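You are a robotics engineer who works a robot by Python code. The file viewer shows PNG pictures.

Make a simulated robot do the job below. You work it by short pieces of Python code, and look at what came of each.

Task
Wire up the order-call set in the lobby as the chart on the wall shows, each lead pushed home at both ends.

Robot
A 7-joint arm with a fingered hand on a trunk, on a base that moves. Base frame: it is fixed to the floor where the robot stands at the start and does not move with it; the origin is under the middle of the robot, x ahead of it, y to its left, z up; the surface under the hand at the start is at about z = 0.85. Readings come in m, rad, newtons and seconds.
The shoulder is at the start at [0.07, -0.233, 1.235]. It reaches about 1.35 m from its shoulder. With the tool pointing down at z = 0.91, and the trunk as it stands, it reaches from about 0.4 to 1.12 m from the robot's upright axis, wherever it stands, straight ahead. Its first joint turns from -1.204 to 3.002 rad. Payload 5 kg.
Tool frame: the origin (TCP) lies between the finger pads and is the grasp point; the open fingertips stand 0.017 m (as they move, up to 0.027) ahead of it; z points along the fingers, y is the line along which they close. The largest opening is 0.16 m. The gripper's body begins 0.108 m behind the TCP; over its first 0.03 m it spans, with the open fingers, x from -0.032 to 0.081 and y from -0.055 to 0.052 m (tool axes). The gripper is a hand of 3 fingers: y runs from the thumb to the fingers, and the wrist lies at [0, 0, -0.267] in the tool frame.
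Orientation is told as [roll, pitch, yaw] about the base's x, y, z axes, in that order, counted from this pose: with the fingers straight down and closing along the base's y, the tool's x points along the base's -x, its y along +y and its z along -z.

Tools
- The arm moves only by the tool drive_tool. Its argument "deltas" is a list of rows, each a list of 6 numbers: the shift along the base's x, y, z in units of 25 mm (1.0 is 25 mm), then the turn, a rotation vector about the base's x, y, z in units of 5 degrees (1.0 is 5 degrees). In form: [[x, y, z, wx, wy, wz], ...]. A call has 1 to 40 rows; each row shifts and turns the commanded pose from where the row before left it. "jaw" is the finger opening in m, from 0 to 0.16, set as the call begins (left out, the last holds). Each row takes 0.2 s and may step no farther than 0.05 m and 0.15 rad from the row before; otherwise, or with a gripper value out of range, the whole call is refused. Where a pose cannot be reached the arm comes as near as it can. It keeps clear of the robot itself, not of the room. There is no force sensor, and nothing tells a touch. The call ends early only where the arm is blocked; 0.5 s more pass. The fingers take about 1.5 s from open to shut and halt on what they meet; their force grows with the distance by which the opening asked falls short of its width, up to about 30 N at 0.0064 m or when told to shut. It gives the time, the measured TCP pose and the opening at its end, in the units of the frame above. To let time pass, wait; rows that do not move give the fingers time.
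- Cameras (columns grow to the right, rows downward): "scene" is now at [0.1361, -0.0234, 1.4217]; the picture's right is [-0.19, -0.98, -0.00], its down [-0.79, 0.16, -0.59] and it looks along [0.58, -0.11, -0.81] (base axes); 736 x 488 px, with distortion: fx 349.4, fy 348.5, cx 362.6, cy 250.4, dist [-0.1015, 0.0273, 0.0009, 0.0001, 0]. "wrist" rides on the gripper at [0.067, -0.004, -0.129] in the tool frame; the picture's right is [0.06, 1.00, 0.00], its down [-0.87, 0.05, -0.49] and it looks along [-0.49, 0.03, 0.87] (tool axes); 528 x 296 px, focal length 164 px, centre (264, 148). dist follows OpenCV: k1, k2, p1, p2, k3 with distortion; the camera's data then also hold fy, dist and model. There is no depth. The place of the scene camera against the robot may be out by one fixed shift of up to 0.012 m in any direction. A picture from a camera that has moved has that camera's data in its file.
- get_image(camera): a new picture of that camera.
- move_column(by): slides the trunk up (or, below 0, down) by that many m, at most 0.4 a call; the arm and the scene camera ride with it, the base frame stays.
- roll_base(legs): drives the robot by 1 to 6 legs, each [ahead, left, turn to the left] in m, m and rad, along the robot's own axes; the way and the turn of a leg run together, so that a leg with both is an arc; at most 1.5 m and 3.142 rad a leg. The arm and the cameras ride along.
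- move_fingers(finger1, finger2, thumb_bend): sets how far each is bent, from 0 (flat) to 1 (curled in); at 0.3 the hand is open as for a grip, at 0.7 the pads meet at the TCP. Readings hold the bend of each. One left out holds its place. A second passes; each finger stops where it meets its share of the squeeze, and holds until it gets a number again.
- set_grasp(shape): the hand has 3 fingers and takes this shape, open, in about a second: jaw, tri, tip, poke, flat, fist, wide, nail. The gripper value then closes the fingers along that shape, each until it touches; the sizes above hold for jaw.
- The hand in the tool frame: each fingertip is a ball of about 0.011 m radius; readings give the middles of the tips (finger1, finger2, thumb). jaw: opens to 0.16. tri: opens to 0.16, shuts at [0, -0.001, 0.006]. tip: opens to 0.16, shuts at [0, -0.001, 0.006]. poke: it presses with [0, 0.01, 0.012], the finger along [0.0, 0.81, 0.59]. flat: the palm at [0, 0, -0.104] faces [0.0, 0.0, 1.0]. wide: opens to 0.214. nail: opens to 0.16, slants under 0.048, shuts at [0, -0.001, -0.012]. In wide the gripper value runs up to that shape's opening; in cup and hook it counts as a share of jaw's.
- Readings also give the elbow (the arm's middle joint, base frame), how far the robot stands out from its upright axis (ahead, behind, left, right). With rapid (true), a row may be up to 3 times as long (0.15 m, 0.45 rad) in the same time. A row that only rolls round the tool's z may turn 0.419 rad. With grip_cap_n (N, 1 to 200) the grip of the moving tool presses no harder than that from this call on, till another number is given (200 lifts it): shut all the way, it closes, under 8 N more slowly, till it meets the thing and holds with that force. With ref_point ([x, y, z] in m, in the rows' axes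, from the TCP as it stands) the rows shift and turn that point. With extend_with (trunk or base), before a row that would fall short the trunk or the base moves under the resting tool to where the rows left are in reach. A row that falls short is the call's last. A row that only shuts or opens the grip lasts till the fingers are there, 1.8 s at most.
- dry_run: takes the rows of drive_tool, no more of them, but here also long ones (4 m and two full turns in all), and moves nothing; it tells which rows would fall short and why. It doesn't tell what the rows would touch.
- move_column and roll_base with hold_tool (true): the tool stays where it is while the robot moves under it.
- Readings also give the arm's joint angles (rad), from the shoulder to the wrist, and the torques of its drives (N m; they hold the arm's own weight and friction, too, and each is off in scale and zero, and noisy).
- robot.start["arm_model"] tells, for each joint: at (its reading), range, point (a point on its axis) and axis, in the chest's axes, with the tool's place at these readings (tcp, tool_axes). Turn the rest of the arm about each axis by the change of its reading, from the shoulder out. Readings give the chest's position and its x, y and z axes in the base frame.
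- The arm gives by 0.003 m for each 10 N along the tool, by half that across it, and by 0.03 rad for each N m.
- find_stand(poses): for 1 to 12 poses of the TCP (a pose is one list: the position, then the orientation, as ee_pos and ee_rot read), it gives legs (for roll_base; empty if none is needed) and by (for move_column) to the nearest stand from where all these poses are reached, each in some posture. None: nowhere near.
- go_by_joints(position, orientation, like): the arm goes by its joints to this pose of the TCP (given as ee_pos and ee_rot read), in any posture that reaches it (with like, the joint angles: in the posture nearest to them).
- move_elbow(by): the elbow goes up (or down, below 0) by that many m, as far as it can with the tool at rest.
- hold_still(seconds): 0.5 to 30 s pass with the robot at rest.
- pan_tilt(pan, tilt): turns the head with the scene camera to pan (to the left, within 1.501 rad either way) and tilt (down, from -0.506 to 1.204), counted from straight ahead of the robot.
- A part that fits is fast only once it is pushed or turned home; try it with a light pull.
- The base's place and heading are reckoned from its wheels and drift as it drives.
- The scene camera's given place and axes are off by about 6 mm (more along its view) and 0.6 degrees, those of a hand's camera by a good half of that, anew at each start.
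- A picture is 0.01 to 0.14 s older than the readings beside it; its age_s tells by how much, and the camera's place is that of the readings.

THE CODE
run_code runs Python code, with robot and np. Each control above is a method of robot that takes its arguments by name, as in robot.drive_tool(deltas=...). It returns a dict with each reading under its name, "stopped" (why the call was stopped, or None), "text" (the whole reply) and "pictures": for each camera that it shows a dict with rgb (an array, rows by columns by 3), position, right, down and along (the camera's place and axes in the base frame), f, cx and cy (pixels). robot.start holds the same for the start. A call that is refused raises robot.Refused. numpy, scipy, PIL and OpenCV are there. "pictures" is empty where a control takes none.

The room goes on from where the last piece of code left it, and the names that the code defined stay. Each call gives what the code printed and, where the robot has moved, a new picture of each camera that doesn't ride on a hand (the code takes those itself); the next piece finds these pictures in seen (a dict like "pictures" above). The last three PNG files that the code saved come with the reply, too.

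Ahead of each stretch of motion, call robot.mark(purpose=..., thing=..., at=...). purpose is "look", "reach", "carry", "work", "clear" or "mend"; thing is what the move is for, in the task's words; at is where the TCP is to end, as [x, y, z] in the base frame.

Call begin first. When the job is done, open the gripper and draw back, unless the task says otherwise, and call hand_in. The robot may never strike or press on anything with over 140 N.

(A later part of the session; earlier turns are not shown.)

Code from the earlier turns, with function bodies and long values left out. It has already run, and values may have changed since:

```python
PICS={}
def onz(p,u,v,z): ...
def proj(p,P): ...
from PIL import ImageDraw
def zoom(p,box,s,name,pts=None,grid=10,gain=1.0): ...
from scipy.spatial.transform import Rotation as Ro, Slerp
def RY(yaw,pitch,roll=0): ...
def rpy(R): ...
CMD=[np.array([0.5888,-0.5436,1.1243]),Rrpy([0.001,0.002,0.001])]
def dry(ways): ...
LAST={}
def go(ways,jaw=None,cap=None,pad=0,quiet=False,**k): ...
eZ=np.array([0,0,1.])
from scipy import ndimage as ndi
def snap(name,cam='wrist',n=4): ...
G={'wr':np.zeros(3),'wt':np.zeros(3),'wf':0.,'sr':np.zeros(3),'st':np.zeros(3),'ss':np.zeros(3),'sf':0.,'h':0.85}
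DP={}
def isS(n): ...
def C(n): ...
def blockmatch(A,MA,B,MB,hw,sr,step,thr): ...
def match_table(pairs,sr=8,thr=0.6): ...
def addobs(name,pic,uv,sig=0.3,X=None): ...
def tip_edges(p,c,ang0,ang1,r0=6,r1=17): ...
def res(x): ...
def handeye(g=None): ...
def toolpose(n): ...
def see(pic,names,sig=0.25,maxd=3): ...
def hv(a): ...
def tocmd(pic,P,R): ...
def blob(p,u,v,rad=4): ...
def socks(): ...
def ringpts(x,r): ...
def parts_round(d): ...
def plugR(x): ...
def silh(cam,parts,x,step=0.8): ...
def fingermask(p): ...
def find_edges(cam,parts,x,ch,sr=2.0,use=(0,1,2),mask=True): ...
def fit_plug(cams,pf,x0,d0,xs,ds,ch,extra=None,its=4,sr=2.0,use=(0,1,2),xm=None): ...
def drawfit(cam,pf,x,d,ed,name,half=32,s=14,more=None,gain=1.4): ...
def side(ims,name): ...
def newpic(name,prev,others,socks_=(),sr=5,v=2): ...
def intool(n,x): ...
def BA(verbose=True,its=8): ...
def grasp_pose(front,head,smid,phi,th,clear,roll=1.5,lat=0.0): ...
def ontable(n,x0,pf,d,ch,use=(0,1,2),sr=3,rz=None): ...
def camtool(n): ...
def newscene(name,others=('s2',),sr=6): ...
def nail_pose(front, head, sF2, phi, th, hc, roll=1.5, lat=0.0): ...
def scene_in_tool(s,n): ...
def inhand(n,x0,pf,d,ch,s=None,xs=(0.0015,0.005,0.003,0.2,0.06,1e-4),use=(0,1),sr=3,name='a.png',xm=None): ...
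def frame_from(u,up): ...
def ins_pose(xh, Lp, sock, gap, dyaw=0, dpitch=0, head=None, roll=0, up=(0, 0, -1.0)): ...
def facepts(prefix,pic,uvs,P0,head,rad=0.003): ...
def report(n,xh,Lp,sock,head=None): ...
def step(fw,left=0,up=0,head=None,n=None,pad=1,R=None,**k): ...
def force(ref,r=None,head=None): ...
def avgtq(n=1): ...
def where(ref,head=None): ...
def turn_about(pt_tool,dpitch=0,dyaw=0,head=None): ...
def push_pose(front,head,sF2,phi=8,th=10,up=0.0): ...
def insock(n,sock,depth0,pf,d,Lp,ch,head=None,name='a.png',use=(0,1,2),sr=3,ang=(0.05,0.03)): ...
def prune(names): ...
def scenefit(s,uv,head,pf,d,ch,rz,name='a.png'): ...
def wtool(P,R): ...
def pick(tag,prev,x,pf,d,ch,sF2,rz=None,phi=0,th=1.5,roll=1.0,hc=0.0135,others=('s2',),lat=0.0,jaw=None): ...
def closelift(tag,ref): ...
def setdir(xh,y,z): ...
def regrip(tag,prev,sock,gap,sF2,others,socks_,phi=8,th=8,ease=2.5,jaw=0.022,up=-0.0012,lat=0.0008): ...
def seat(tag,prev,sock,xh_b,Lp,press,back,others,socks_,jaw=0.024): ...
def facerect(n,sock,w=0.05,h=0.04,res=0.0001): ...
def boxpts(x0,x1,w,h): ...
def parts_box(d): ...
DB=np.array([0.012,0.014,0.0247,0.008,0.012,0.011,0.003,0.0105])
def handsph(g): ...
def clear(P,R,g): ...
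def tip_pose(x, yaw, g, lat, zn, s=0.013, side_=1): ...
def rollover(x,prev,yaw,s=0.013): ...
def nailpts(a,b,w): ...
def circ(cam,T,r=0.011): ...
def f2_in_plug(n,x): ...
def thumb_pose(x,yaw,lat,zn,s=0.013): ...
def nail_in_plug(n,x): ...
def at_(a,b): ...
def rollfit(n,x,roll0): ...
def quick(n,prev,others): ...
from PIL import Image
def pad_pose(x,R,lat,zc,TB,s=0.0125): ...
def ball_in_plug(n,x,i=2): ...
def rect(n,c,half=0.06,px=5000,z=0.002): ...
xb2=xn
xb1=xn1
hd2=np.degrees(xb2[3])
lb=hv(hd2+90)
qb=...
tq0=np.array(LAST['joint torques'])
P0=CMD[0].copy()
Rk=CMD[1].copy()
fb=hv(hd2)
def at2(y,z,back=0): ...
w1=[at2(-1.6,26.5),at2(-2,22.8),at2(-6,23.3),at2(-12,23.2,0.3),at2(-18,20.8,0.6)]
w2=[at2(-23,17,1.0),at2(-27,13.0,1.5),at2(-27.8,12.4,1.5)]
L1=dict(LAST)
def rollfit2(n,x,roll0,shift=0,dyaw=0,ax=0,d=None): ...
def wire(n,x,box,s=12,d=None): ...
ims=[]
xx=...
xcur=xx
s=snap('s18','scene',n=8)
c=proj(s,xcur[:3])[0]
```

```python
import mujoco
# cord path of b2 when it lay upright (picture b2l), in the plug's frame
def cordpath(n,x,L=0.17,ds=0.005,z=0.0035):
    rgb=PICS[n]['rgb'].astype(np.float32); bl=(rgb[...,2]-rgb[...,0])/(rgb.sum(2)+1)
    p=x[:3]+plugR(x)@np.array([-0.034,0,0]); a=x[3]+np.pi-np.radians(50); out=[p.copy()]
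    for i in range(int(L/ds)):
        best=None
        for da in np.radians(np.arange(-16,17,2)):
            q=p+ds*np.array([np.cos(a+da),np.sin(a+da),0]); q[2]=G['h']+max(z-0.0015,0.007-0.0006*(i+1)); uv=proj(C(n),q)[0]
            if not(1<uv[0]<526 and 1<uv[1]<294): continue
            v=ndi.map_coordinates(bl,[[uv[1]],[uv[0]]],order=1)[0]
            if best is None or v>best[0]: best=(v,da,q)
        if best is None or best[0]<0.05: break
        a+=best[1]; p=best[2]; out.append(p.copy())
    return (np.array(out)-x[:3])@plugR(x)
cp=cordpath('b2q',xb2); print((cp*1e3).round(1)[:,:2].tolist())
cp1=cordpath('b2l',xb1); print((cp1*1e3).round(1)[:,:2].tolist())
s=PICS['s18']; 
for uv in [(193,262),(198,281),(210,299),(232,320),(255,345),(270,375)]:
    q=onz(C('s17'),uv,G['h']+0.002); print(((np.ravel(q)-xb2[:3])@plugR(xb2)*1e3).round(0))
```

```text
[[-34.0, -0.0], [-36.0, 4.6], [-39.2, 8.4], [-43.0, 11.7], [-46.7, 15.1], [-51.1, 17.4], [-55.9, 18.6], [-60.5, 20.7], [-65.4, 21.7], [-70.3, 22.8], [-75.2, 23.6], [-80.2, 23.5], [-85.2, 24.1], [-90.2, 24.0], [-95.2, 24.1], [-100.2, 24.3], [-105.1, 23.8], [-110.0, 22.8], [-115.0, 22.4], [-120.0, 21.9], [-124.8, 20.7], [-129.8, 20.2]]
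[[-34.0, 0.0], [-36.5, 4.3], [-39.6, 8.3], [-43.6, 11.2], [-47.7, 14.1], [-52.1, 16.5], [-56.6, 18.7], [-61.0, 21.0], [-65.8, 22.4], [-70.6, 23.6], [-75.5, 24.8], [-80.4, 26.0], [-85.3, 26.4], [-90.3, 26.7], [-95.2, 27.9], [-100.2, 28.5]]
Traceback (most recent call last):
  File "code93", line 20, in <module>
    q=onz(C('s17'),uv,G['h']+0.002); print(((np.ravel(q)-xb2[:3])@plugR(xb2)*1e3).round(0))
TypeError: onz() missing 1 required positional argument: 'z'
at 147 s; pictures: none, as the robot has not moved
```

```python
CN=np.array([(-35,0,7),(-44,12.5,5.5),(-58,19.5,3.5),(-75,23.5,2),(-95,24,1.9),(-115,22.4,1.9),(-135,19,1.9),(-160,13,1.9),(-190,1,1.9),(-220,-12,1.9),(-250,-25,1.9),(-280,-34,1.9),(-305,-25,1.9),(-315,0,1.9),(-300,28,1.9)])/1e3
def toy(mu_p=0.5,mu_t=0.5,mu_n=0.5,kc=0.01,lin=0.015,mp=0.012,imp=10,shape='tip',slT=23,slF=27,extra=''):
    def finger(nm,x,sg,sl,z):
        s=np.radians(sl); ax=np.array([0,-sg*np.sin(s),-np.cos(s)]); bk=np.array([0,sg*np.cos(s),-np.sin(s)])
        k=-0.028*ax; nc=-0.002*ax+0.0099*bk; 
        return f'''<body name="{nm}" pos="{x} 0 {-z}" gravcomp="1"><joint name="{nm}" type="slide" axis="0 {sg} 0" damping="60" armature="0.2"/>
<geom type="capsule" size="0.011" fromto="0 0 0 {k[0]} {k[1]} {k[2]}" mass="0.02" friction="{mu_p}" priority="2" contype="2" conaffinity="1"/>
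<geom type="box" size="0.007 0.0005 0.009" pos="{nc[0]} {nc[1]} {nc[2]}" zaxis="{ax[0]} {ax[1]} {ax[2]}" mass="0.001" friction="{mu_n}" priority="2" contype="2" conaffinity="1"/></body>'''
    cord=''; N=CN-[0,0,0.007]
    for i in range(len(N)-1):
        p=N[i]-(N[i-1] if i else 0); d=N[i+1]-N[i]; L=np.linalg.norm(d)
        cord+=f'<body name="c{i}" pos="{p[0]} {p[1]} {p[2]}"><joint type="ball" stiffness="{kc*0.02/L}" damping="{kc*0.06}" armature="2e-7"/><geom type="capsule" size="0.0018" fromto="0 0 0 {d[0]} {d[1]} {d[2]}" mass="{lin*L*(6 if i==len(N)-2 else 1)}" friction="{mu_t}" contype="1" conaffinity="6"/>'
    cord+='</body>'*(len(N)-1)
    xml=f'''<mujoco><option timestep="0.001" cone="elliptic" impratio="{imp}" integrator="implicitfast"/><default><geom solref="0.004 1" solimp="0.95 0.99 0.001"/></default><worldbody>
<geom type="plane" size="1 1 1" friction="{mu_t}" priority="1" contype="4" conaffinity="3"/>{extra}
<body name="plug" pos="0 0 0.007"><freejoint/><geom type="box" size="0.01235 0.006 0.007" pos="-0.01235 0 0" mass="{mp*0.8}" contype="1" conaffinity="6"/><geom type="box" size="0.006 0.004 0.006" pos="0.006 0 0" mass="{mp*0.15}" contype="1" conaffinity="6"/>
<geom type="capsule" size="0.003" fromto="-0.024 0 0 -0.0325 0 0" mass="{mp*0.05}" contype="1" conaffinity="6"/>{cord}</body>
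<body name="hand" gravcomp="1"><inertial pos="0 0 0" mass="1" diaginertia="0.01 0.01 0.01"/>
<joint name="hx" type="slide" axis="1 0 0" damping="150"/><joint name="hy" type="slide" axis="0 1 0" damping="150"/><joint name="hz" type="slide" axis="0 0 1" damping="120"/>
<joint name="rz" axis="0 0 1" damping="1"/><joint name="ry" axis="0 -1 0" damping="1"/><joint name="rx" axis="1 0 0" damping="1"/>
{finger('F1',-0.015,1,slF,0.006 if shape=='tip' else -0.012)}{finger('F2',0.015,1,slF,0.006 if shape=='tip' else -0.012)}{finger('T',0,-1,slT,0.005 if shape=='tip' else -0.0135)}</body></worldbody></mujoco>'''
    return mujoco.MjModel.from_xml_string(xml)
class Sim:
    def __init__(S,kf=600,**k):
        S.m=toy(**k); S.d=mujoco.MjData(S.m); S.qa=S.m.joint('hx').qposadr[0]; S.va=S.m.joint('hx').dofadr[0]; S.kf=kf; S.log=[]
        S.K=np.array([5000,5000,3300,33,33,33.]); S.cap=30
    def put(S,h,jaw):
        S.h=np.array(h,float); S.jaw=jaw; S.d.qpos[S.qa:S.qa+6]=h; S.d.qpos[S.qa+6:S.qa+9]=jaw/2+0.011; S.aim=np.full(3,jaw/2+0.011); mujoco.mj_forward(S.m,S.d)
    def run(S,ways,jaw=None,cap=None,v=0.015,w=0.4,hold=0.5):
        if jaw is not None:S.jaw=jaw
        if cap is not None:S.cap=cap
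        for h1 in [np.array(a,float) for a in ways]+[None]:
            h0=S.h.copy()
            if h1 is None: h1=h0; n=int(hold*1000)
            else: n=int(1000*max(np.linalg.norm((h1-h0)[:3])/v,np.abs(h1-h0)[3:].max()/w,0.1))
            for i in range(n):
                S.h=h0+(h1-h0)*(i+1)/n; d=S.d; q=d.qpos[S.qa:S.qa+9]
                d.qfrc_applied[S.va:S.va+6]=S.K*(S.h-q[:6])
                tgt=S.jaw/2+0.011-(0.0 if S.jaw>0 else 0.05); sp=(0.015 if S.cap<8 else 0.04)*0.001
                lim=np.array([0.5,0.5,1])*S.cap; kk=np.array([0.7,0.7,1])*S.kf*(1 if S.jaw>0 else 8)
                S.aim+=np.clip(tgt-S.aim,-sp,sp*3); S.aim=np.maximum(S.aim,q[6:]-lim/kk)
                f=kk*(S.aim-q[6:]); 
                if S.jaw<=0:
                    c=(q[6]+q[7])/2-q[8]; f=f+np.array([-.5,-.5,1])*np.clip(c*600,-S.cap*.8,S.cap*.8)-1e4*np.minimum(q[6:]-0.011,0)
                d.qfrc_applied[S.va+6:S.va+9]=f; mujoco.mj_step(S.m,d)
                if i%50==0: S.log.append(S.state())
        return S.state()
    def state(S):
        d=S.d; e=Ro.from_quat(d.qpos[[4,5,6,3]]).as_euler('ZYX',degrees=True); R=Ro.from_quat(d.qpos[[4,5,6,3]]).as_matrix()
        c=d.qpos[:3]+R@[-0.012,0,0]
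        return np.r_[e[2],e[0],-e[1],c*1e3,d.body('T').xpos*1e3,d.body('F2').xpos*1e3,d.body('F1').xpos*1e3]
def hp_(tb,yaw,pitch,roll,jaw,who='T'):
    R=Ro.from_euler('ZYX',[yaw,-pitch,roll],degrees=True).as_matrix()
    o={'T':[0,-(jaw/2+0.011),-0.005],'F2':[0.015,jaw/2+0.011,-0.006],'M':[0.0075,0,-0.0055]}[who]
    return np.r_[np.array(tb)/1e3-R@o,np.radians([yaw,pitch,roll])]
def fmt(s): return 'roll %.0f yaw %.0f pit %.0f c %s T %s F2 %s F1 %s'%(s[0],s[1],s[2],*[np.round(s[i:i+3],1).tolist() for i in(3,6,9,12)])
def replay(**k):
    S=Sim(**k); H=lambda y,z,b=0:hp_((-19.2-b,y,z),6,2.2,2,0.017)
    S.put(H(-0.8,30.9),0.017); a=S.run([],hold=0.5)
    a=S.run([H(-1.6,26.5),H(-2,22.8),H(-6,23.3),H(-12,23.2,.3),H(-18,20.8,.6)],hold=0.6)
    b=S.run([H(-23,17,1),H(-27,13.5,1.5),H(-27.8,13.6,1.5)],hold=1.5)
    return S,a,b
import time; t0=time.time()
for mu in(0.4,0.5,0.7,1.0):
  for kc in(0.005,0.02):
    S,a,b=replay(mu_p=mu,mu_t=0.6,mu_n=min(mu,0.5),kc=kc); print(mu,kc,'\n ',fmt(a),'\n ',fmt(b))
print(time.time()-t0)
```

```text
0.4 0.005 
  roll 43 yaw -0 pit 0 c [-12.1, -6.3, 9.1] T [-19.7, -19.4, 21.3] F2 [-9.0, 22.2, 22.3] F1 [-38.8, 19.1, 21.1] 
  roll 70 yaw -2 pit 0 c [-12.2, -9.9, 8.0] T [-20.7, -27.8, 13.6] F2 [-9.9, 12.6, 14.5] F1 [-39.7, 9.4, 13.4]
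0.4 0.02 
  roll 42 yaw -0 pit 0 c [-12.1, -6.1, 9.2] T [-19.7, -19.2, 21.3] F2 [-9.0, 22.2, 22.3] F1 [-38.8, 19.1, 21.1] 
  roll 54 yaw 4 pit 0 c [-11.9, -8.5, 9.0] T [-20.7, -27.9, 13.6] F2 [-9.9, 12.6, 14.5] F1 [-39.7, 9.6, 13.4]
0.5 0.005 
  roll 46 yaw -0 pit 0 c [-12.1, -6.8, 9.1] T [-19.7, -19.6, 21.5] F2 [-9.0, 22.2, 22.4] F1 [-38.8, 19.0, 21.2] 
  roll 72 yaw -3 pit 0 c [-12.3, -9.9, 7.8] T [-20.7, -27.8, 13.6] F2 [-9.9, 12.6, 14.5] F1 [-39.7, 9.4, 13.4]
0.5 0.02 
  roll 45 yaw -0 pit 0 c [-12.1, -6.6, 9.1] T [-19.7, -19.5, 21.5] F2 [-9.0, 22.2, 22.4] F1 [-38.8, 19.1, 21.2] 
  roll 54 yaw 4 pit 0 c [-12.0, -8.5, 9.0] T [-20.7, -27.9, 13.6] F2 [-9.9, 12.6, 14.5] F1 [-39.7, 9.6, 13.4]
0.7 0.005 
  roll 52 yaw -1 pit 0 c [-12.2, -7.6, 8.9] T [-19.6, -20.1, 21.8] F2 [-9.0, 22.1, 22.7] F1 [-38.8, 19.0, 21.5] 
  roll 87 yaw -5 pit 0 c [-12.6, -10.9, 6.4] T [-20.7, -27.8, 13.6] F2 [-9.9, 12.6, 14.5] F1 [-39.7, 9.4, 13.4]
0.7 0.02 
  roll 51 yaw -1 pit 0 c [-12.1, -7.5, 9.0] T [-19.6, -20.0, 21.8] F2 [-9.0, 22.1, 22.7] F1 [-38.8, 19.0, 21.5] 
  roll 56 yaw 2 pit 0 c [-12.1, -9.0, 8.9] T [-20.7, -27.9, 13.6] F2 [-9.9, 12.6, 14.5] F1 [-39.7, 9.6, 13.4]
1.0 0.005 
  roll 61 yaw -1 pit 0 c [-12.2, -8.7, 8.5] T [-19.5, -21.3, 22.2] F2 [-9.0, 22.0, 23.2] F1 [-38.8, 18.9, 22.0] 
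  roll 90 yaw -8 pit 0 c [-12.6, -8.7, 6.0] T [-20.7, -27.8, 13.6] F2 [-9.9, 12.6, 14.5] F1 [-39.7, 9.5, 13.4]
1.0 0.02 
  roll 60 yaw -1 pit 0 c [-12.2, -8.6, 8.6] T [-19.5, -21.1, 22.2] F2 [-9.0, 22.0, 23.2] F1 [-38.8, 18.9, 22.0] 
  roll 55 yaw 3 pit 0 c [-11.6, -8.6, 8.9] T [-20.7, -27.9, 13.6] F2 [-9.9, 12.6, 14.5] F1 [-39.7, 9.6, 13.4]
16.938412189483643
at 147 s; pictures: none, as the robot has not moved
```

```python
import itertools
t0=time.time(); ENS=[]
for mu,kc,lin,mp in itertools.product((0.5,0.8),(0.02,0.06),(0.02,0.05),(0.006,0.012)):
    k=dict(mu_p=mu,mu_t=0.6,mu_n=0.5,kc=kc,lin=lin,mp=mp,kf=400)
    S,a,b=replay(**k); hs=[round(S.d.body('c%d'%i).xpos[2]*1e3) for i in range(8)]
    print(mu,kc,lin,mp,'| mid %.0f T %.1f %.1f | end'%(a[0],a[7],a[8]),fmt(b)[:52],hs)
print(time.time()-t0)
# cord height now: wrist centre line against the scene picture
DP['s18']=DP['s17'].copy()
```

```text
0.5 0.02 0.02 0.006 | mid 45 T -19.5 21.2 | end roll 53 yaw 4 pit 0 c [-12.0, -8.3, 9.0] T [-20.7, - [9, 18, 21, 22, 20, 18, 14, 10]
0.5 0.02 0.02 0.012 | mid 46 T -19.8 21.3 | end roll 54 yaw 3 pit 0 c [-12.0, -8.6, 9.0] T [-20.7, - [9, 18, 21, 22, 21, 18, 14, 10]
0.5 0.02 0.05 0.006 | mid 44 T -19.4 21.3 | end roll 56 yaw 2 pit 5 c [-12.4, -9.0, 9.9] T [-20.7, - [8, 16, 18, 17, 14, 10, 7, 4]
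0.5 0.02 0.05 0.012 | mid 45 T -19.7 21.3 | end roll 54 yaw 4 pit 1 c [-12.0, -8.4, 9.2] T [-20.7, - [9, 17, 19, 18, 15, 11, 8, 4]
0.5 0.06 0.02 0.006 | mid 42 T -19.2 21.3 | end roll 52 yaw 3 pit -0 c [-12.1, -8.6, 9.0] T [-20.7,  [9, 18, 22, 24, 25, 24, 23, 20]
0.5 0.06 0.02 0.012 | mid 44 T -19.5 21.3 | end roll 52 yaw 3 pit -0 c [-12.0, -8.5, 9.0] T [-20.7,  [9, 18, 22, 24, 25, 24, 23, 20]
0.5 0.06 0.05 0.006 | mid 40 T -19.1 21.3 | end roll -0 yaw 5 pit 0 c [-13.8, -7.5, 7.0] T [-20.7, - [7, 5, 3, 2, 2, 2, 2, 2]
0.5 0.06 0.05 0.012 | mid 42 T -19.3 21.4 | end roll 46 yaw 7 pit 0 c [-12.0, -7.5, 9.2] T [-20.6, - [9, 17, 19, 20, 19, 16, 13, 10]
0.8 0.02 0.02 0.006 | mid 54 T -20.4 21.5 | end roll 58 yaw 0 pit 0 c [-12.2, -9.7, 8.8] T [-20.7, - [9, 18, 22, 23, 21, 18, 15, 11]
0.8 0.02 0.02 0.012 | mid 56 T -21.0 21.7 | end roll 56 yaw 2 pit 0 c [-12.1, -9.3, 8.9] T [-20.7, - [9, 18, 21, 22, 21, 18, 15, 10]
0.8 0.02 0.05 0.006 | mid 54 T -20.4 21.6 | end roll 60 yaw -1 pit 1 c [-12.2, -10.2, 8.8] T [-20.7, [9, 18, 20, 20, 17, 13, 9, 5]
0.8 0.02 0.05 0.012 | mid 56 T -20.9 21.8 | end roll 58 yaw 0 pit 0 c [-12.1, -9.9, 8.8] T [-20.7, - [9, 18, 20, 20, 17, 13, 9, 5]
0.8 0.06 0.02 0.006 | mid 53 T -20.2 21.6 | end roll 54 yaw 2 pit -0 c [-12.2, -9.0, 9.0] T [-20.7,  [9, 18, 22, 25, 25, 25, 23, 20]
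0.8 0.06 0.02 0.012 | mid 55 T -20.8 21.8 | end roll 54 yaw 2 pit -0 c [-12.2, -9.0, 9.0] T [-20.7,  [9, 18, 22, 25, 25, 24, 23, 20]
0.8 0.06 0.05 0.006 | mid 51 T -19.9 21.6 | end roll 56 yaw 1 pit 0 c [-12.0, -9.6, 8.9] T [-20.6, - [9, 18, 21, 22, 21, 19, 15, 11]
0.8 0.06 0.05 0.012 | mid 53 T -20.5 21.8 | end roll 56 yaw 0 pit 0 c [-12.1, -9.8, 8.9] T [-20.6, - [9, 18, 21, 22, 21, 19, 15, 11]
32.421398401260376
at 147 s; pictures: none, as the robot has not moved
```

```python
CN0=CN.copy()
CN1=np.array([(-35,0,7),(-60,20,3),(-90,24,1.9),(-120,22,1.9),(-150,15,1.9),(-185,3,1.9),(-220,-12,1.9),(-250,-25,1.9),(-280,-34,1.9),(-305,-25,1.9),(-315,0,1.9),(-300,28,1.9)])/1e3
ENS=[(CN1,dict(mu_p=0.5,mu_t=0.6,kc=0.04,lin=0.03,mp=0.008)),(CN1,dict(mu_p=0.8,mu_t=0.6,kc=0.04,lin=0.05,mp=0.008)),(CN0,dict(mu_p=0.5,mu_t=0.5,kc=0.06,lin=0.05,mp=0.01)),
     (CN1,dict(mu_p=0.7,mu_t=1.0,kc=0.08,lin=0.05,mp=0.008)),(CN0,dict(mu_p=1.0,mu_t=0.4,kc=0.03,lin=0.03,mp=0.008)),(CN1,dict(mu_p=0.4,mu_t=0.4,mu_n=0.4,kc=0.03,lin=0.03,mp=0.008))]
for cn,k in ENS:
    CN=cn; S,a,b=replay(kf=400,**k); print('mid %.0f T %.1f %.1f | end'%(a[0],a[7],a[8]),fmt(b)[:48])
def HU(y,z,jaw,zf=13.0,ax=-19.5,phi=2,pit=2):
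    D=(jaw+0.022)*1e3; ro=np.degrees(np.arcsin((zf-z+1-15*np.sin(np.radians(pit)))/D))
    return hp_((ax,y,z),phi,pit,ro,jaw)
def procU(k,jaw=0.016,cap=3,one=False,dz=0,dy=0,show=True,zf=13.3):
    S=Sim(kf=400,**k); H=lambda y,z:HU(y+dy,z+dz,jaw,zf+dz)
    h=H(-2,23); h0=h.copy(); h0[2]+=0.005; S.put(h0,jaw); S.run([],hold=0.3)
    w1=[H(-2,23),H(-6,23.3),H(-12,23.2),H(-18,20.8)]; w2=[H(-22,17),H(-25,13),H(-25.5,11.5)]
    if one: a=b=S.run(w1+w2,cap=cap,hold=0.8)
    else: a=S.run(w1,hold=0.5); b=S.run(w2,jaw=0,cap=cap,hold=0.8)
    return S,a,b
t0=time.time()
for name,kw in [('two',dict()),('one12',dict(jaw=0.012,one=True,cap=4))]:
    print(name)
    for cn,k in ENS:
        CN=cn; S,a,b=procU(k,**kw); print('  mid %.0f | end'%a[0],fmt(b))
print(time.time()-t0)
```

```text
mid 43 T -19.4 21.3 | end roll 0 yaw 3 pit 0 c [-12.5, -5.1, 7.0] T [-20.7
mid 53 T -20.4 21.7 | end roll 4 yaw -1 pit 13 c [-13.8, -3.5, 9.9] T [-20
mid 41 T -19.3 21.3 | end roll 47 yaw 6 pit 0 c [-12.1, -7.8, 9.2] T [-20.
mid 47 T -19.6 21.6 | end roll 5 yaw -2 pit 11 c [-13.6, -2.7, 9.7] T [-20
mid 59 T -21.2 21.8 | end roll 54 yaw 3 pit 1 c [-12.2, -8.8, 9.2] T [-20.
mid 41 T -19.3 21.2 | end roll 0 yaw 1 pit 5 c [-13.4, -4.5, 8.0] T [-20.7
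two
  mid 39 | end roll 73 yaw 1 pit 0 c [-12.2, -6.6, 7.7] T [-19.5, -23.7, 12.5] F2 [-5.8, 12.4, 14.1] F1 [-35.6, 5.9, 12.7]
  mid -0 | end roll 1 yaw -3 pit 1 c [-12.4, -4.4, 7.0] T [-19.6, -20.9, 13.0] F2 [-5.7, 12.0, 14.5] F1 [-35.6, 9.0, 13.4]
  mid 36 | end roll 74 yaw 2 pit 0 c [-12.7, -6.4, 7.6] T [-19.5, -23.8, 12.3] F2 [-5.8, 12.9, 14.0] F1 [-35.6, 6.2, 12.6]
  mid 41 | end roll 68 yaw -3 pit 0 c [-12.1, -8.2, 8.0] T [-19.5, -24.9, 13.0] F2 [-5.8, 10.5, 14.6] F1 [-35.7, 7.4, 13.4]
  mid 58 | end roll 73 yaw 0 pit 0 c [-12.1, -6.9, 7.6] T [-19.5, -23.8, 12.7] F2 [-5.8, 12.0, 14.4] F1 [-35.6, 6.4, 13.0]
  mid 37 | end roll 75 yaw 1 pit 0 c [-12.2, -6.1, 7.5] T [-19.6, -23.3, 12.3] F2 [-5.9, 13.0, 14.0] F1 [-35.6, 6.1, 12.6]
one12
  mid 69 | end roll 69 yaw -4 pit 0 c [-12.0, -9.3, 8.1] T [-19.5, -26.7, 11.6] F2 [-5.8, 9.7, 13.5] F1 [-35.7, 7.9, 12.4]
  mid 0 | end roll 0 yaw -4 pit 3 c [-13.2, -7.2, 7.6] T [-19.5, -25.5, 11.6] F2 [-5.7, 9.3, 13.4] F1 [-35.7, 8.5, 12.4]
  mid 68 | end roll 68 yaw -3 pit 0 c [-12.0, -9.4, 8.2] T [-19.4, -27.0, 11.6] F2 [-5.8, 9.8, 13.5] F1 [-35.7, 8.2, 12.5]
  mid 2 | end roll 2 yaw -4 pit 3 c [-12.6, -5.7, 7.7] T [-19.5, -25.3, 11.7] F2 [-5.8, 10.6, 13.7] F1 [-35.8, 10.0, 12.6]
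  mid 65 | end roll 65 yaw 0 pit 0 c [-12.1, -8.7, 8.3] T [-19.5, -26.9, 11.7] F2 [-5.8, 10.8, 13.7] F1 [-35.7, 7.9, 12.5]
  mid 0 | end roll 0 yaw -2 pit 0 c [-13.4, -7.6, 7.0] T [-19.5, -25.5, 11.5] F2 [-5.8, 9.1, 13.3] F1 [-35.7, 8.0, 12.3]
20.031948566436768
at 147 s; pictures: none, as the robot has not moved
```

```python
import os; print(os.cpu_count())
def run(S,ways,jaw=None,cap=None,v=0.015,w=0.4,hold=0.5,ns=4):
    if jaw is not None:S.jaw=jaw
    if cap is not None:S.cap=cap
    d=S.d; lim=np.array([0.5,0.5,1])*S.cap; kk=np.array([0.7,0.7,1])*S.kf*(1 if S.jaw>0 else 8); tgt=S.jaw/2+0.011-(0.0 if S.jaw>0 else 0.05); sp=(0.015 if S.cap<8 and S.jaw<=0 else 0.04)*0.001*ns
    sg=np.array([-.5,-.5,1])
    for h1 in [np.array(a,float) for a in ways]+[None]:
        h0=S.h.copy()
        if h1 is None: h1=h0; n=int(hold*1000/ns)
        else: n=int(1000/ns*max(np.linalg.norm((h1-h0)[:3])/v,np.abs(h1-h0)[3:].max()/w,0.1))
        for i in range(n):
            S.h=h0+(h1-h0)*((i+1)/n); q=d.qpos[S.qa:S.qa+9]
            d.qfrc_applied[S.va:S.va+6]=S.K*(S.h-q[:6])
            S.aim=np.maximum(S.aim+np.minimum(np.maximum(tgt-S.aim,-sp),sp*3),q[6:]-lim/kk)
            f=kk*(S.aim-q[6:])
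            if S.jaw<=0: f=f+sg*min(max(((q[6]+q[7])/2-q[8])*600,-S.cap*.8),S.cap*.8)-5e3*np.minimum(q[6:]-0.011,0)
            d.qfrc_applied[S.va+6:S.va+9]=f; mujoco.mj_step(S.m,d,ns)
    return S.state()
Sim.run=run
rng=np.random.default_rng(1)
def sample():
    return (CN0 if rng.random()<0.5 else CN1,dict(mu_p=rng.uniform(0.5,0.9),mu_t=rng.uniform(0.45,1.0),kc=rng.uniform(0.02,0.07),lin=rng.uniform(0.02,0.05),mp=rng.uniform(0.006,0.014),kf=rng.uniform(250,500)))
t0=time.time(); CAND=[]
while time.time()-t0<40:
    cn,k=sample(); CN=cn; S,a,b=replay(**k); CAND.append((abs(a[0]-50)/4+abs(a[7]+21.8)/1.0+abs(b[0]-36)/15+abs(b[2])/4,cn,k,a,b))
CAND.sort(key=lambda c:c[0]); print(len(CAND))
for c in CAND[:12]: print(round(c[0],1),len(c[1]),{a:round(b,3) for a,b in c[2].items()},'mid %.0f %.1f %.1f'%(c[3][0],c[3][7],c[3][8]),fmt(c[4])[:24])
```

```text
2
24
3.1 15 {'mu_p': 0.735, 'mu_t': 0.912, 'kc': 0.056, 'lin': 0.031, 'mp': 0.01, 'kf': 341.925} mid 51 -20.3 21.6 roll 56 yaw -0 pit 0 c [
3.4 15 {'mu_p': 0.72, 'mu_t': 0.465, 'kc': 0.058, 'lin': 0.036, 'mp': 0.009, 'kf': 447.107} mid 50 -19.9 21.6 roll 55 yaw 1 pit 0 c [-
3.4 15 {'mu_p': 0.681, 'mu_t': 0.524, 'kc': 0.04, 'lin': 0.026, 'mp': 0.008, 'kf': 437.591} mid 49 -19.9 21.5 roll 56 yaw 1 pit 0 c [-
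3.5 15 {'mu_p': 0.659, 'mu_t': 0.453, 'kc': 0.033, 'lin': 0.033, 'mp': 0.007, 'kf': 408.29} mid 49 -19.8 21.5 roll 54 yaw 3 pit 0 c [-
3.6 15 {'mu_p': 0.79, 'mu_t': 0.81, 'kc': 0.042, 'lin': 0.046, 'mp': 0.011, 'kf': 452.569} mid 53 -20.4 21.8 roll 57 yaw 0 pit 0 c [-
3.7 15 {'mu_p': 0.693, 'mu_t': 0.942, 'kc': 0.041, 'lin': 0.038, 'mp': 0.006, 'kf': 418.365} mid 49 -19.8 21.5 roll 56 yaw 1 pit 0 c [-
3.8 15 {'mu_p': 0.805, 'mu_t': 0.834, 'kc': 0.026, 'lin': 0.031, 'mp': 0.009, 'kf': 416.246} mid 55 -20.6 21.7 roll 57 yaw 0 pit 0 c [-
4.3 15 {'mu_p': 0.581, 'mu_t': 0.606, 'kc': 0.036, 'lin': 0.029, 'mp': 0.011, 'kf': 492.922} mid 47 -19.6 21.5 roll 55 yaw 2 pit 0 c [-
5.5 15 {'mu_p': 0.717, 'mu_t': 0.558, 'kc': 0.07, 'lin': 0.027, 'mp': 0.008, 'kf': 268.298} mid 51 -20.5 21.5 roll -0 yaw 4 pit 6 c [-
5.7 15 {'mu_p': 0.888, 'mu_t': 0.734, 'kc': 0.026, 'lin': 0.039, 'mp': 0.012, 'kf': 403.251} mid 65 -22.6 22.0 roll 51 yaw 5 pit -1 c [
6.4 12 {'mu_p': 0.88, 'mu_t': 0.529, 'kc': 0.067, 'lin': 0.029, 'mp': 0.009, 'kf': 456.926} mid 55 -20.5 21.9 roll 1 yaw -0 pit 6 c [-
6.5 12 {'mu_p': 0.831, 'mu_t': 0.937, 'kc': 0.053, 'lin': 0.027, 'mp': 0.012, 'kf': 302.919} mid 57 -21.3 21.7 roll 2 yaw -2 pit 8 c [-
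at 147 s; pictures: none, as the robot has not moved
```

```python
CN2=np.array([(-35,0,7),(-49,15,4.5),(-72,23,2),(-97,24,1.9),(-122,22,1.9),(-150,15,1.9),(-185,3,1.9),(-220,-12,1.9),(-250,-25,1.9),(-280,-34,1.9),(-305,-25,1.9),(-315,0,1.9),(-300,28,1.9)])/1e3
def sample():
    return ([CN0,CN2,CN2][rng.integers(3)],dict(mu_p=rng.uniform(0.4,0.8),mu_t=rng.uniform(0.45,1.0),kc=rng.uniform(0.015,0.07),lin=rng.uniform(0.015,0.05),mp=rng.uniform(0.006,0.014),kf=np.exp(rng.uniform(np.log(80),np.log(400)))))
_toy=toy
def toy(**k):
    m=_toy(**k)
    for n in('F1','F2','T'): m.dof_damping[m.joint(n).dofadr[0]]=25
    return m
t0=time.time(); CAND=[]
while time.time()-t0<100:
    cn,k=sample(); CN=cn; S,a,b=replay(**k); CAND.append((abs(a[0]-50)/4+abs(a[7]+21.8)/1.0+abs(b[0]-36)/15+abs(b[2])/4,cn,k,a,b))
CAND.sort(key=lambda c:c[0]); print(len(CAND))
for c in CAND[:14]: print(round(c[0],1),len(c[1]),{a:round(float(b),3) for a,b in c[2].items()},'mid %.0f %.1f %.1f'%(c[3][0],c[3][7],c[3][8]),fmt(c[4])[:24])
```

```text
40
2.1 13 {'mu_p': 0.648, 'mu_t': 0.588, 'kc': 0.037, 'lin': 0.048, 'mp': 0.011, 'kf': 205.099} mid 50 -20.9 21.4 roll 53 yaw 1 pit 0 c [-
3.1 15 {'mu_p': 0.713, 'mu_t': 0.588, 'kc': 0.019, 'lin': 0.049, 'mp': 0.01, 'kf': 277.983} mid 52 -20.8 21.4 roll 58 yaw 0 pit 0 c [-
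3.2 15 {'mu_p': 0.726, 'mu_t': 0.707, 'kc': 0.03, 'lin': 0.025, 'mp': 0.014, 'kf': 376.11} mid 52 -20.5 21.6 roll 57 yaw 1 pit 0 c [-
3.5 15 {'mu_p': 0.649, 'mu_t': 0.724, 'kc': 0.017, 'lin': 0.044, 'mp': 0.006, 'kf': 303.078} mid 49 -20.1 21.3 roll 58 yaw 1 pit 1 c [-
3.9 15 {'mu_p': 0.555, 'mu_t': 0.885, 'kc': 0.048, 'lin': 0.045, 'mp': 0.012, 'kf': 210.74} mid 45 -20.2 21.3 roll 51 yaw 2 pit 0 c [-
4.1 15 {'mu_p': 0.602, 'mu_t': 0.459, 'kc': 0.042, 'lin': 0.049, 'mp': 0.008, 'kf': 266.73} mid 46 -19.9 21.3 roll 53 yaw 2 pit 0 c [-
4.2 15 {'mu_p': 0.598, 'mu_t': 0.737, 'kc': 0.041, 'lin': 0.034, 'mp': 0.008, 'kf': 280.088} mid 46 -19.8 21.3 roll 55 yaw 2 pit 0 c [-
5.9 13 {'mu_p': 0.786, 'mu_t': 0.83, 'kc': 0.061, 'lin': 0.028, 'mp': 0.014, 'kf': 295.778} mid 53 -20.8 21.6 roll 0 yaw -1 pit 7 c [-
6.0 13 {'mu_p': 0.74, 'mu_t': 0.783, 'kc': 0.059, 'lin': 0.037, 'mp': 0.009, 'kf': 272.181} mid 50 -20.3 21.5 roll 0 yaw -1 pit 9 c [-
6.2 15 {'mu_p': 0.612, 'mu_t': 0.786, 'kc': 0.017, 'lin': 0.022, 'mp': 0.011, 'kf': 200.4} mid 52 -21.1 21.3 roll 0 yaw -0 pit 11 c [
6.5 13 {'mu_p': 0.631, 'mu_t': 0.893, 'kc': 0.03, 'lin': 0.025, 'mp': 0.013, 'kf': 265.757} mid 50 -20.5 21.3 roll 2 yaw -2 pit 12 c [
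6.9 15 {'mu_p': 0.77, 'mu_t': 0.815, 'kc': 0.024, 'lin': 0.03, 'mp': 0.01, 'kf': 221.346} mid 55 -21.4 21.4 roll 0 yaw -0 pit 11 c [
7.0 13 {'mu_p': 0.579, 'mu_t': 0.655, 'kc': 0.041, 'lin': 0.019, 'mp': 0.008, 'kf': 197.673} mid 47 -20.3 21.2 roll 1 yaw -1 pit 10 c [
8.1 13 {'mu_p': 0.426, 'mu_t': 0.98, 'kc': 0.051, 'lin': 0.048, 'mp': 0.009, 'kf': 269.754} mid 38 -19.3 21.2 roll 0 yaw 3 pit 0 c [-1
at 147 s; pictures: none, as the robot has not moved
```

```python
ENS=[(c[1],c[2]) for c in [CAND[i] for i in(0,1,2,4,5,7,9,12)]]
OFF=[(0,0),(1,1),(-1,-1),(-1,1),(1,-1),(0,1),(-1,0),(0,0)]
def procA(k,w1,w2,jaw=0.016,cap=3,dz=0,dy=0,zf=13.3,v=0.02,jaw2=0,**kw):
    S=Sim(**k); H=lambda y,z:HU(y+dy,z+dz,jaw,zf+dz,**kw)
    h0=H(*w1[0]); h0[2]+=0.004; S.put(h0,jaw); S.run([],hold=0.1)
    a=S.run([H(*p) for p in w1],hold=0.5 if w2 else 0.3,v=v,cap=cap if not w2 else 30); b=S.run([H(*p) for p in w2],jaw=jaw2,cap=cap,hold=0.4,v=v*0.6) if w2 else a
    return S,a,b
def ev(name,*a,proc=None,**kw):
    global CN; out=[]
    for (cn,k),(dy,dz) in zip(ENS,OFF):
        CN=cn; S,m_,e=(proc or procA)(k,*a,dy=dy,dz=dz,**kw); out.append('%3.0f>%3.0f'%(m_[0],e[0]))
    print(name.ljust(14),' | '.join(out))
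t0=time.time()
ev('base',[(-2,23),(-6,23.3),(-12,23.2),(-18,20.8)],[(-22,17),(-25,13),(-25.5,11.5)])
ev('deep',[(-1,22),(-6,22.3),(-11,22),(-16,19.5)],[(-20,16),(-23.5,12.5),(-24,11.5)],jaw=0.014)
ev('deep far',[(-1,22),(-6,22.3),(-12,22),(-18,19)],[(-22,15.5),(-25,12.5),(-25.5,11.5)],jaw=0.014)
ev('high far',[(-1,22.5),(-7,23),(-14,22.5),(-20,19.5)],[(-23,16),(-25,12.5),(-25.5,11.5)],jaw=0.014)
ev('one13',[(-1,22),(-6,22.3),(-12,22),(-18,19),(-22,15.5),(-25,12.5),(-25.5,11.5)],None,jaw=0.013,cap=6)
ev('one10',[(-1,22),(-6,22.3),(-12,22),(-18,19),(-22,15.5),(-25,12.5),(-25.5,11.5)],None,jaw=0.010,cap=6)
print(time.time()-t0)
```

```text
base            -0>  1 |  -0>  0 |  -0>  1 |  -0>  0 |  43> 83 |  -0>  1 |  -0>  1 |  32> 63
deep            50> 76 |  49> 69 |  57> 84 |  33> 51 |  50> 80 |  51> 56 |  52> 76 |  48> 75
deep far        39> 71 |  53> 57 |  61> 83 |  -0>  1 |  53> 79 |  54> 58 |  26> 27 |  50> 74
high far        -0>  1 |  -0>  0 |   0>  1 |   0>  0 |  48> 82 |   0>  1 |   0>  1 |  -0>  1
one13           61> 61 |  64> 64 |  68> 68 |   0>  0 |  66> 66 |  60> 60 |  68> 68 |  67> 67
one10           71> 71 |  69> 69 |  82> 82 |  69> 69 |  76> 76 |  77> 77 |  78> 78 |  73> 73
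66.89898014068604
at 147 s; pictures: none, as the robot has not moved
```

```python
def run(S,ways,jaw=None,cap=None,v=0.015,w=0.4,hold=0.5,ns=4):
    if jaw is not None:S.jaw=jaw
    if cap is not None:S.cap=cap
    d=S.d; m=S.m; sh=np.array([0.5,0.5,1]); sg=np.array([-.5,-.5,1]); kk=np.array([0.7,0.7,1])*S.kf; tgt=S.jaw/2+0.011
    if not hasattr(S,'sq'): S.sq=0; S.gb=m.geom_bodyid.copy(); S.ids=[m.body(n).id for n in('F2','T','plug')]
    for h1 in [np.array(a,float) for a in ways]+[None]:
        h0=S.h.copy()
        if h1 is None: h1=h0; n=int(hold*1000/ns)
        else: n=int(1000/ns*max(np.linalg.norm((h1-h0)[:3])/v,np.abs(h1-h0)[3:].max()/w,0.1))
        for i in range(n):
            S.h=h0+(h1-h0)*((i+1)/n); q=d.qpos[S.qa:S.qa+9]
            d.qfrc_applied[S.va:S.va+6]=S.K*(S.h-q[:6])
            S.aim=S.aim+np.minimum(np.maximum(tgt-S.aim,-0.00003*ns),0.00006*ns)
            f=kk*(S.aim-q[6:]); short=q[7]+q[8]-2*tgt
            bb=S.gb[d.contact.geom]; pl=(bb==S.ids[2]).any(1); both=(pl&(bb==S.ids[0]).any(1)).any() and (pl&(bb==S.ids[1]).any(1)).any()
            want=min(S.cap,max(0,4700*short) if S.jaw>0 else 99) if both else 0
            S.sq+=np.clip(want-S.sq,-0.03*ns,0.03*ns); ex=max(0,S.sq+f[2]*0.5+(f[0]+f[1])*0.5)
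            f=f-sh*ex-5e3*np.minimum(q[6:]-tgt+0.0005,0)*(ex>0)+sg*((q[7]-q[8])*100*ex)
            d.qfrc_applied[S.va+6:S.va+9]=f; mujoco.mj_step(m,d,ns)
    return S.state()
Sim.run=run
t0=time.time()
W=[(-1,22),(-6,22.3),(-12,22),(-18,19),(-22,15.5),(-25,12.5),(-25.5,11.5)]
ev('10 cap6',W,None,jaw=0.010,cap=6)
ev('10 cap2',W,None,jaw=0.010,cap=2)
ev('7 cap2',W,None,jaw=0.007,cap=2)
W2=[(-1,22),(-6,22.3),(-11,22),(-16,19.5),(-20,15.5),(-22,12.5),(-23,11.0)]
ev('10 cap3 steep',W2,None,jaw=0.010,cap=3,zf=12.8)
ev('12 cap3 steep',W2,None,jaw=0.012,cap=3,zf=12.8)
print(time.time()-t0)
```

```text
10 cap6         70> 70 |  64> 64 |  83> 83 |  62> 62 |  77> 77 |  77> 77 |  69> 69 |  70> 70
10 cap2         70> 70 |  66> 66 |  83> 83 |  72> 72 |  78> 78 |  77> 77 |  76> 76 |  72> 72
7 cap2          78> 78 |  80> 80 |  89> 89 |  41> 41 |  83> 83 |  59> 59 |  86> 86 |  80> 80
10 cap3 steep   67> 67 |  69> 69 |  79> 79 |  72> 72 |  78> 78 |  71> 71 |  74> 74 |  69> 69
12 cap3 steep   70> 70 |  75> 75 |  75> 75 |  69> 69 |  73> 73 |  69> 69 |  71> 71 |  70> 70
37.215736389160156
at 147 s; pictures: none, as the robot has not moved
```

```python
W3=[(-1,22),(-6,22.3),(-11.5,22),(-17,19.3),(-21,15.5),(-23.5,12.3),(-24,10.5)]
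t0=time.time()
for phi in(2,8):
  print('phi',phi)
  for (cn,k),(dy,dz) in list(zip(ENS,OFF))[:6]:
    CN=cn; S,a,b=procA(k,W3,None,jaw=0.011,cap=3,zf=12.5,dy=dy,dz=dz,phi=phi)
    c=S.run([],jaw=0,cap=8,hold=0.5); h=S.h.copy(); h[2]+=0.02; d_=S.run([h],cap=8,v=0.04,hold=0.1); e=S.run([],cap=30,hold=2.0)
    S.d.xfrc_applied[S.m.body('plug').id,:3]=[-10,0,0]; f=S.run([],hold=1.0)
    print('  %.0f %.0f %.0f | 30N:'%(b[0],c[0],d_[0]),fmt(e),'| load: roll %.0f yaw %.0f pit %.0f dx %.1f'%(f[0],f[1],f[2],f[3]-f[6]-e[3]+e[6]))
print(time.time()-t0)
```

```text
phi 2
  -0 -0 -2 | 30N: roll 2 yaw -24 pit 22 c [-10.5, -6.6, 26.6] T [-19.6, -20.6, 30.7] F2 [-5.7, 9.0, 32.4] F1 [-35.4, -1.0, 30.7] | load: roll 2 yaw -25 pit 21 dx -0.4
  67 70 74 | 30N: roll -0 yaw 15 pit 0 c [-24.7, 6.0, 7.0] T [-19.7, -17.0, 32.0] F2 [-5.5, 4.6, 33.1] F1 [-35.5, 3.6, 32.0] | load: roll -180 yaw 159 pit 4 dx -606.7
  76 79 83 | 30N: roll 73 yaw -17 pit 30 c [-10.1, -8.7, 25.0] T [-19.6, -22.8, 29.6] F2 [-5.8, 9.3, 31.5] F1 [-35.3, -2.0, 29.7] | load: roll 71 yaw -23 pit 23 dx -0.9
  69 72 77 | 30N: roll -0 yaw 11 pit -0 c [-22.5, 10.2, 7.0] T [-19.7, -19.0, 32.0] F2 [-5.5, 2.6, 33.1] F1 [-35.5, 1.5, 32.0] | load: roll 19 yaw -120 pit 58 dx -431.3
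  79 83 86 | 30N: roll 74 yaw -20 pit 29 c [-10.0, -6.9, 23.8] T [-19.6, -20.3, 29.7] F2 [-5.7, 10.7, 31.5] F1 [-35.3, 0.1, 29.7] | load: roll -44 yaw -176 pit -6 dx -73693.4
  76 77 80 | 30N: roll -180 yaw 11 pit 2 c [-14.4, -15.7, 7.5] T [-19.8, -14.9, 32.2] F2 [-5.4, 1.5, 32.9] F1 [-35.4, 0.5, 31.9] | load: roll -44 yaw 113 pit -71 dx -725.2
phi 8
  71 75 80 | 30N: roll -0 yaw 11 pit 0 c [-3.2, 0.9, 7.0] T [-20.7, -15.5, 31.1] F2 [-8.2, 3.3, 31.9] F1 [-37.9, -0.9, 30.9] | load: roll 7 yaw -160 pit -0 dx -694.6
  80 82 83 | 30N: roll -0 yaw 11 pit 0 c [-3.2, 2.3, 7.0] T [-20.3, -17.1, 32.0] F2 [-8.5, 5.9, 33.1] F1 [-38.2, 1.7, 32.0] | load: roll -0 yaw -158 pit 0 dx -619.7
  77 81 85 | 30N: roll 84 yaw 3 pit 5 c [-10.9, -8.0, 25.3] T [-19.5, -25.3, 29.4] F2 [-9.4, 10.1, 31.5] F1 [-38.3, 0.7, 30.0] | load: roll 80 yaw 2 pit 11 dx -0.3
  71 75 81 | 30N: roll 44 yaw 21 pit -9 c [-20.1, 2.9, 11.0] T [-20.6, -17.2, 32.1] F2 [-8.3, 2.7, 33.0] F1 [-38.0, -1.5, 31.9] | load: roll -0 yaw -173 pit 0 dx -687.3
  78 83 87 | 30N: roll 75 yaw 3 pit 13 c [-10.3, -6.0, 25.1] T [-19.5, -22.6, 29.5] F2 [-9.4, 12.6, 31.5] F1 [-37.9, 0.3, 29.9] | load: roll -148 yaw -148 pit -30 dx -2965.8
  81 82 84 | 30N: roll -180 yaw 5 pit 2 c [-7.3, -21.0, 7.5] T [-20.8, -14.9, 32.2] F2 [-8.2, 2.8, 32.9] F1 [-37.8, -1.4, 31.8] | load: roll -108 yaw 168 pit -11 dx -792.3
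28.792847156524658
at 147 s; pictures: none, as the robot has not moved
```

```python
ims=[]
for k in ['g1c','g1d','g1e','g1f','g1g','g1h','g1i','g1j','g1k','g1m','g1n','g1o']:
    p=PICS[k]; T=p['tips']@p['ee_R'].T+p['ee_pos']
    print(k,k in DP,'z',p['ee_pos'][2],'cmd',round(p['cmd'][0][2],4),np.degrees(rpy(p['ee_R'])).round(1),'ball heights(read)',np.round((T[:,2]-0.8503)*1e3,1),'y',np.round(p['tips'][:,1]*1e3,1))
    ims.append(np.clip(p['rgb'][100:180,225:305]*1.6,0,255).astype(np.uint8))
im=np.vstack([np.hstack(ims[:6]),np.hstack(ims[6:])])
Image.fromarray(im).resize((im.shape[1]*4,im.shape[0]*4),Image.BICUBIC).save('w.png')
TN2=np.array([0,-0.0165,-0.0022])
for k,x0 in[('b2e',xb2),('b2f',xb2),('b2h',xb2),('b2i',xb2)]:
    x_,_=ontable(k,x0,parts_box,DB,0,use=(0,2),rz=0.007,sr=4); pv,Rv=toolpose(k); print(k,'nail',((Rv@TN2+pv-x_[:3])@plugR(x_)*1e3).round(1))
```

```text
g1c True z 0.8981 cmd 0.8974 [  0.3  -5.2 120.7] ball heights(read) [39.4 42.8 42.4] y [ 21.6  22.  -23.5]
g1d True z 0.8741 cmd 0.8729 [  0.   -4.9 121.2] ball heights(read) [15.4 18.6 18.5] y [ 21.6  22.  -23.5]
g1e True z 0.871 cmd 0.8699 [  0.   -4.9 121.2] ball heights(read) [12.3 15.5 15.4] y [ 21.6  22.  -23.5]
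g1f True z 0.8713 cmd 0.8659 [ -0.1  -5.  121.2] ball heights(read) [12.8 15.8 15.8] y [ 21.   22.  -23.5]
g1g True z 0.8688 cmd 0.8669 [  1.8  -3.  122.3] ball heights(read) [11.1 12.5 12.8] y [ 13.8  10.9 -14.6]
g1h True z 0.8693 cmd 0.8692 [  1.4  -3.1 125.6] ball heights(read) [12.7 14.8 14.3] y [ 20.7  20.3 -22.4]
g1i True z 0.8694 cmd 0.8657 [  1.4  -2.5 129.8] ball heights(read) [13.  14.8 15.1] y [ 20.7  20.3 -19.7]
g1j True z 0.8708 cmd 0.8677 [  1.7  -2.5 129.8] ball heights(read) [13.  15.1 15.4] y [  8.3  10.6 -16.2]
g1k True z 0.8933 cmd 0.8927 [  1.7  -2.6 129.8] ball heights(read) [37.8 39.9 39.2] y [ 2.9  3.8 -8. ]
g1m True z 0.8519 cmd 0.8493 [  1.7  -2.2 131.1] ball heights(read) [14.2 15.4 13.7] y [ 19.6  18.3 -19.8]
g1n True z 0.8508 cmd 0.8498 [  1.7  -2.2 131. ] ball heights(read) [11.5 14.  12.7] y [  7.8  16.  -16. ]
g1o True z 0.8753 cmd 0.8738 [  1.3  -2.1 131. ] ball heights(read) [36.  36.3 37.6] y [  7.8  17.3 -14.4]
Traceback (most recent call last):
  File "code102", line 10, in <module>
    x_,_=ontable(k,x0,parts_box,DB,0,use=(0,2),rz=0.007,sr=4); pv,Rv=toolpose(k); print(k,'nail',((Rv@TN2+pv-x_[:3])@plugR(x_)*1e3).round(1))
         ~~~~~~~^^^^^^^^^^^^^^^^^^^^^^^^^^^^^^^^^^^^^^^^^^^^^
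  File "code26", line 18, in ontable
    x,_,ED,sd=fit_plug([C(k) for k in np.atleast_1d(n)],pf,x0,d,[0.005]*3+[0.1,0.003,1e-4],[1e-5]*len(d),ch,extra=lambda z:[(z[2]-G['h']-rz)/0.0001],use=use,sr=sr,its=5)
              ~~~~~~~~^^^^^^^^^^^^^^^^^^^^^^^^^^^^^^^^^^^^^^^^^^^^^^^^^^^^^^^^^^^^^^^^^^^^^^^^^^^^^^^^^^^^^^^^^^^^^^^^^^^^^^^^^^^^^^^^^^^^^^^^^^^^^^^^^^^^^^^^^^^^^^^^^^^
  File "code19", line 70, in fit_plug
    f=least_squares(res,np.zeros(len(z))); z=z+f.x*sig
  File "code19", line 68, in res
    r=np.concatenate(out); r=r/np.sqrt(np.sqrt(1+r*r))
ValueError: need at least one array to concatenate
at 147 s; pictures: w.png
```

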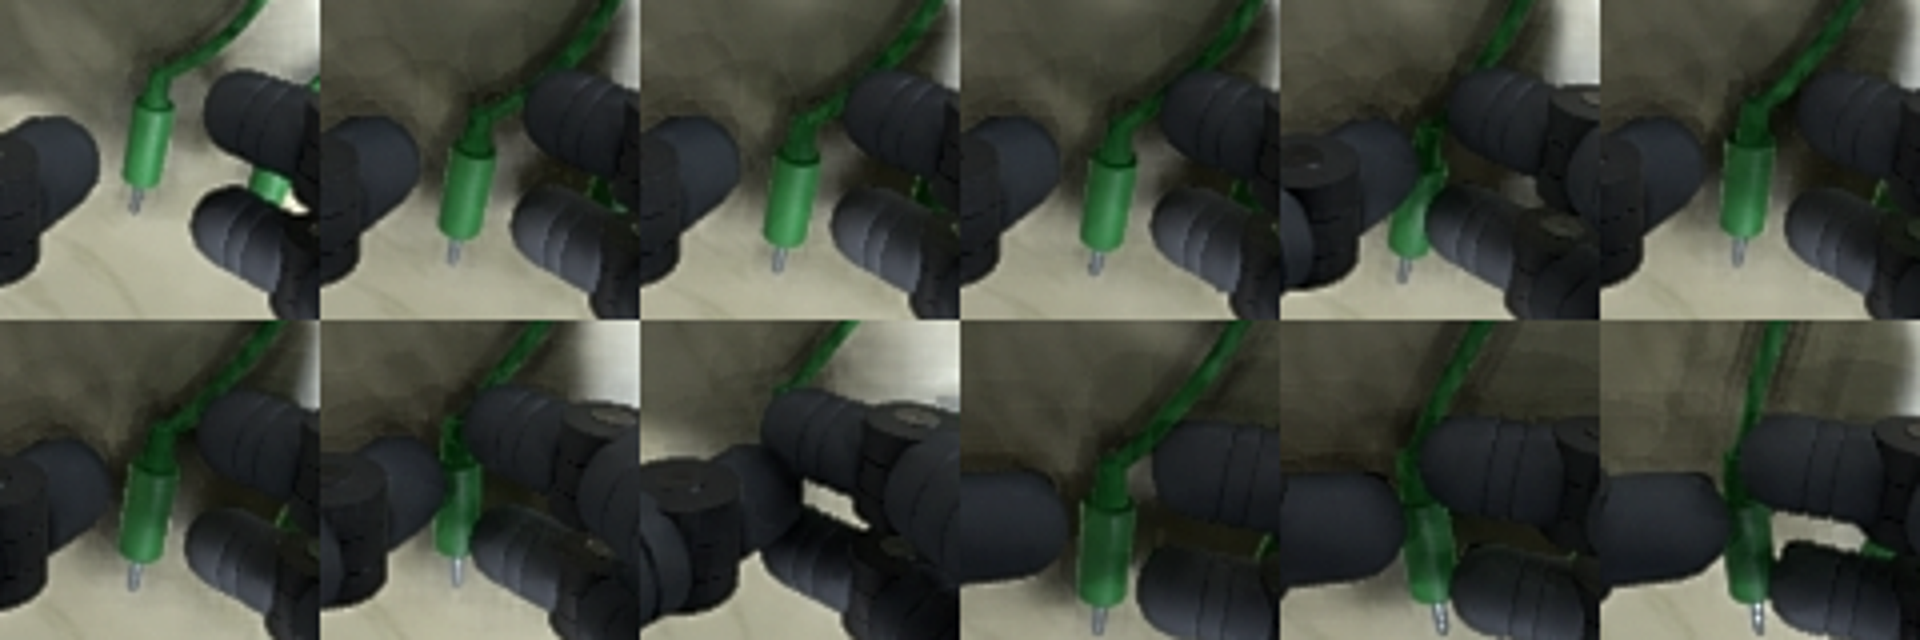

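```python
def upose(x,y,z,jaw=0.011,zf=12.8,ax=-19.7,yaw=None,phi=6,pit=2):
    hd_=np.degrees(x[3]); yaw=hd_+phi if yaw is None else yaw; D=(jaw+0.0225)*1e3
    ro=np.degrees(np.arcsin((zf-z+1-15*np.sin(np.radians(pit)))/D)); R=RY(yaw,pit,ro)
    T=x[:3]+ax/1e3*hv(hd_)+y/1e3*hv(hd_+90); T[2]=G['h']+z/1e3
    return T-R@np.array([0,-(jaw/2+0.0113),0.005]),R
xg=xb2.copy(); xg[:3]+=-0.002*lb+0.001*fb; xg[3]=np.radians(18)
Ph,Rh=upose(xg,-1,22,yaw=22.4); Ph=Ph+[0,0,0.0075]
Pm,Rm=upose(xg,-20,22,jaw=0.017,yaw=22.4,ax=-21); Pm=Pm+[0,0,0.005]
Pc,Rc=tocmd('b2s',Ph,Rh); Pm,Rm=tocmd('b2s',Pm,Rm); print(np.degrees(rpy(Rh)),Pc,Pm,CMD[0],clear(Ph,Rh,0.011))
print(dry([(Pm,Rm),(Pc,Rc)]))
robot.mark(purpose='mend',thing='blue plug (roll it flat)',at=Pc.tolist())
go([(Pm,Rm)],v=0.006,w=0.07,ease=False,quiet=True)
go([((Pm+Pc)/2+[0,0,0.002],Rc),(Pc,Rc)],jaw=0.011,v=0.006,w=0.07,nmin=4,pad=1,ease=False)
newpic('b2t','b2s',['b2a'],v=0)
print(np.round(np.array(LAST['fingertips'])*1e3,1))
zoom(PICS['b2t'],(190,80,350,200),9,'w.png',gain=2.0,grid=10)
```

```text
[-15.094  -2.     22.4  ] [0.6735 0.1974 0.8788] [0.6771 0.1816 0.8764] [0.6776 0.1742 0.8673] (np.float64(25.6), 'keypad', [0.0, -56.0, -45.0])
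every row is in reach
fingertips at the last pose, as now bent (base frame): [[0.653, 0.207, 0.868], [0.681, 0.218, 0.869], [0.68, 0.178, 0.88]]
{'stopped': None, 'text': 'every row is in reach\nfingertips at the last pose, as now bent (base frame): [[0.653, 0.207, 0.868], [0.681, 0.218, 0.869], [0.68, 0.178, 0.88]]', 'every row is in reach': '', 'fingertips at the last pose, as now bent (base frame)': [[0.653, 0.207, 0.868], [0.681, 0.218, 0.869], [0.68, 0.178, 0.88]], 'pictures': {}}
t 149.8 stop None pos [0.6724, 0.1957, 0.8796] rot° [-15.18  -2.01  22.29] gap 0.0108 
 q [1.995, -0.194, -2.077, 1.658, -1.223, 0.29, 1.388] tq [43.99, 10.14, 12.97, -9.75, -0.87, 0.42, 0.16] 
 tips [[0.0149, 0.0163, 0.0075], [-0.015, 0.0162, 0.0062], [0.0, -0.0166, 0.004]] err mm [-1.1 -1.7  0.8] chest [0.0052, -0.0003, 1.2355]
b2t b2s 65 med shift [-0.7  0.2] | b2t b2a 66 med shift [-0.6  0.2] | 
tool vis [0.6721 0.195  0.8776] [-15.21  -1.9   22.19] tips clear mm [ 6.1  8.4 18.6]
[[ 14.9  16.3   7.5]
 [-15.   16.2   6.2]
 [  0.  -16.6   4. ]]
at 150 s; pictures: scene, w.png
```

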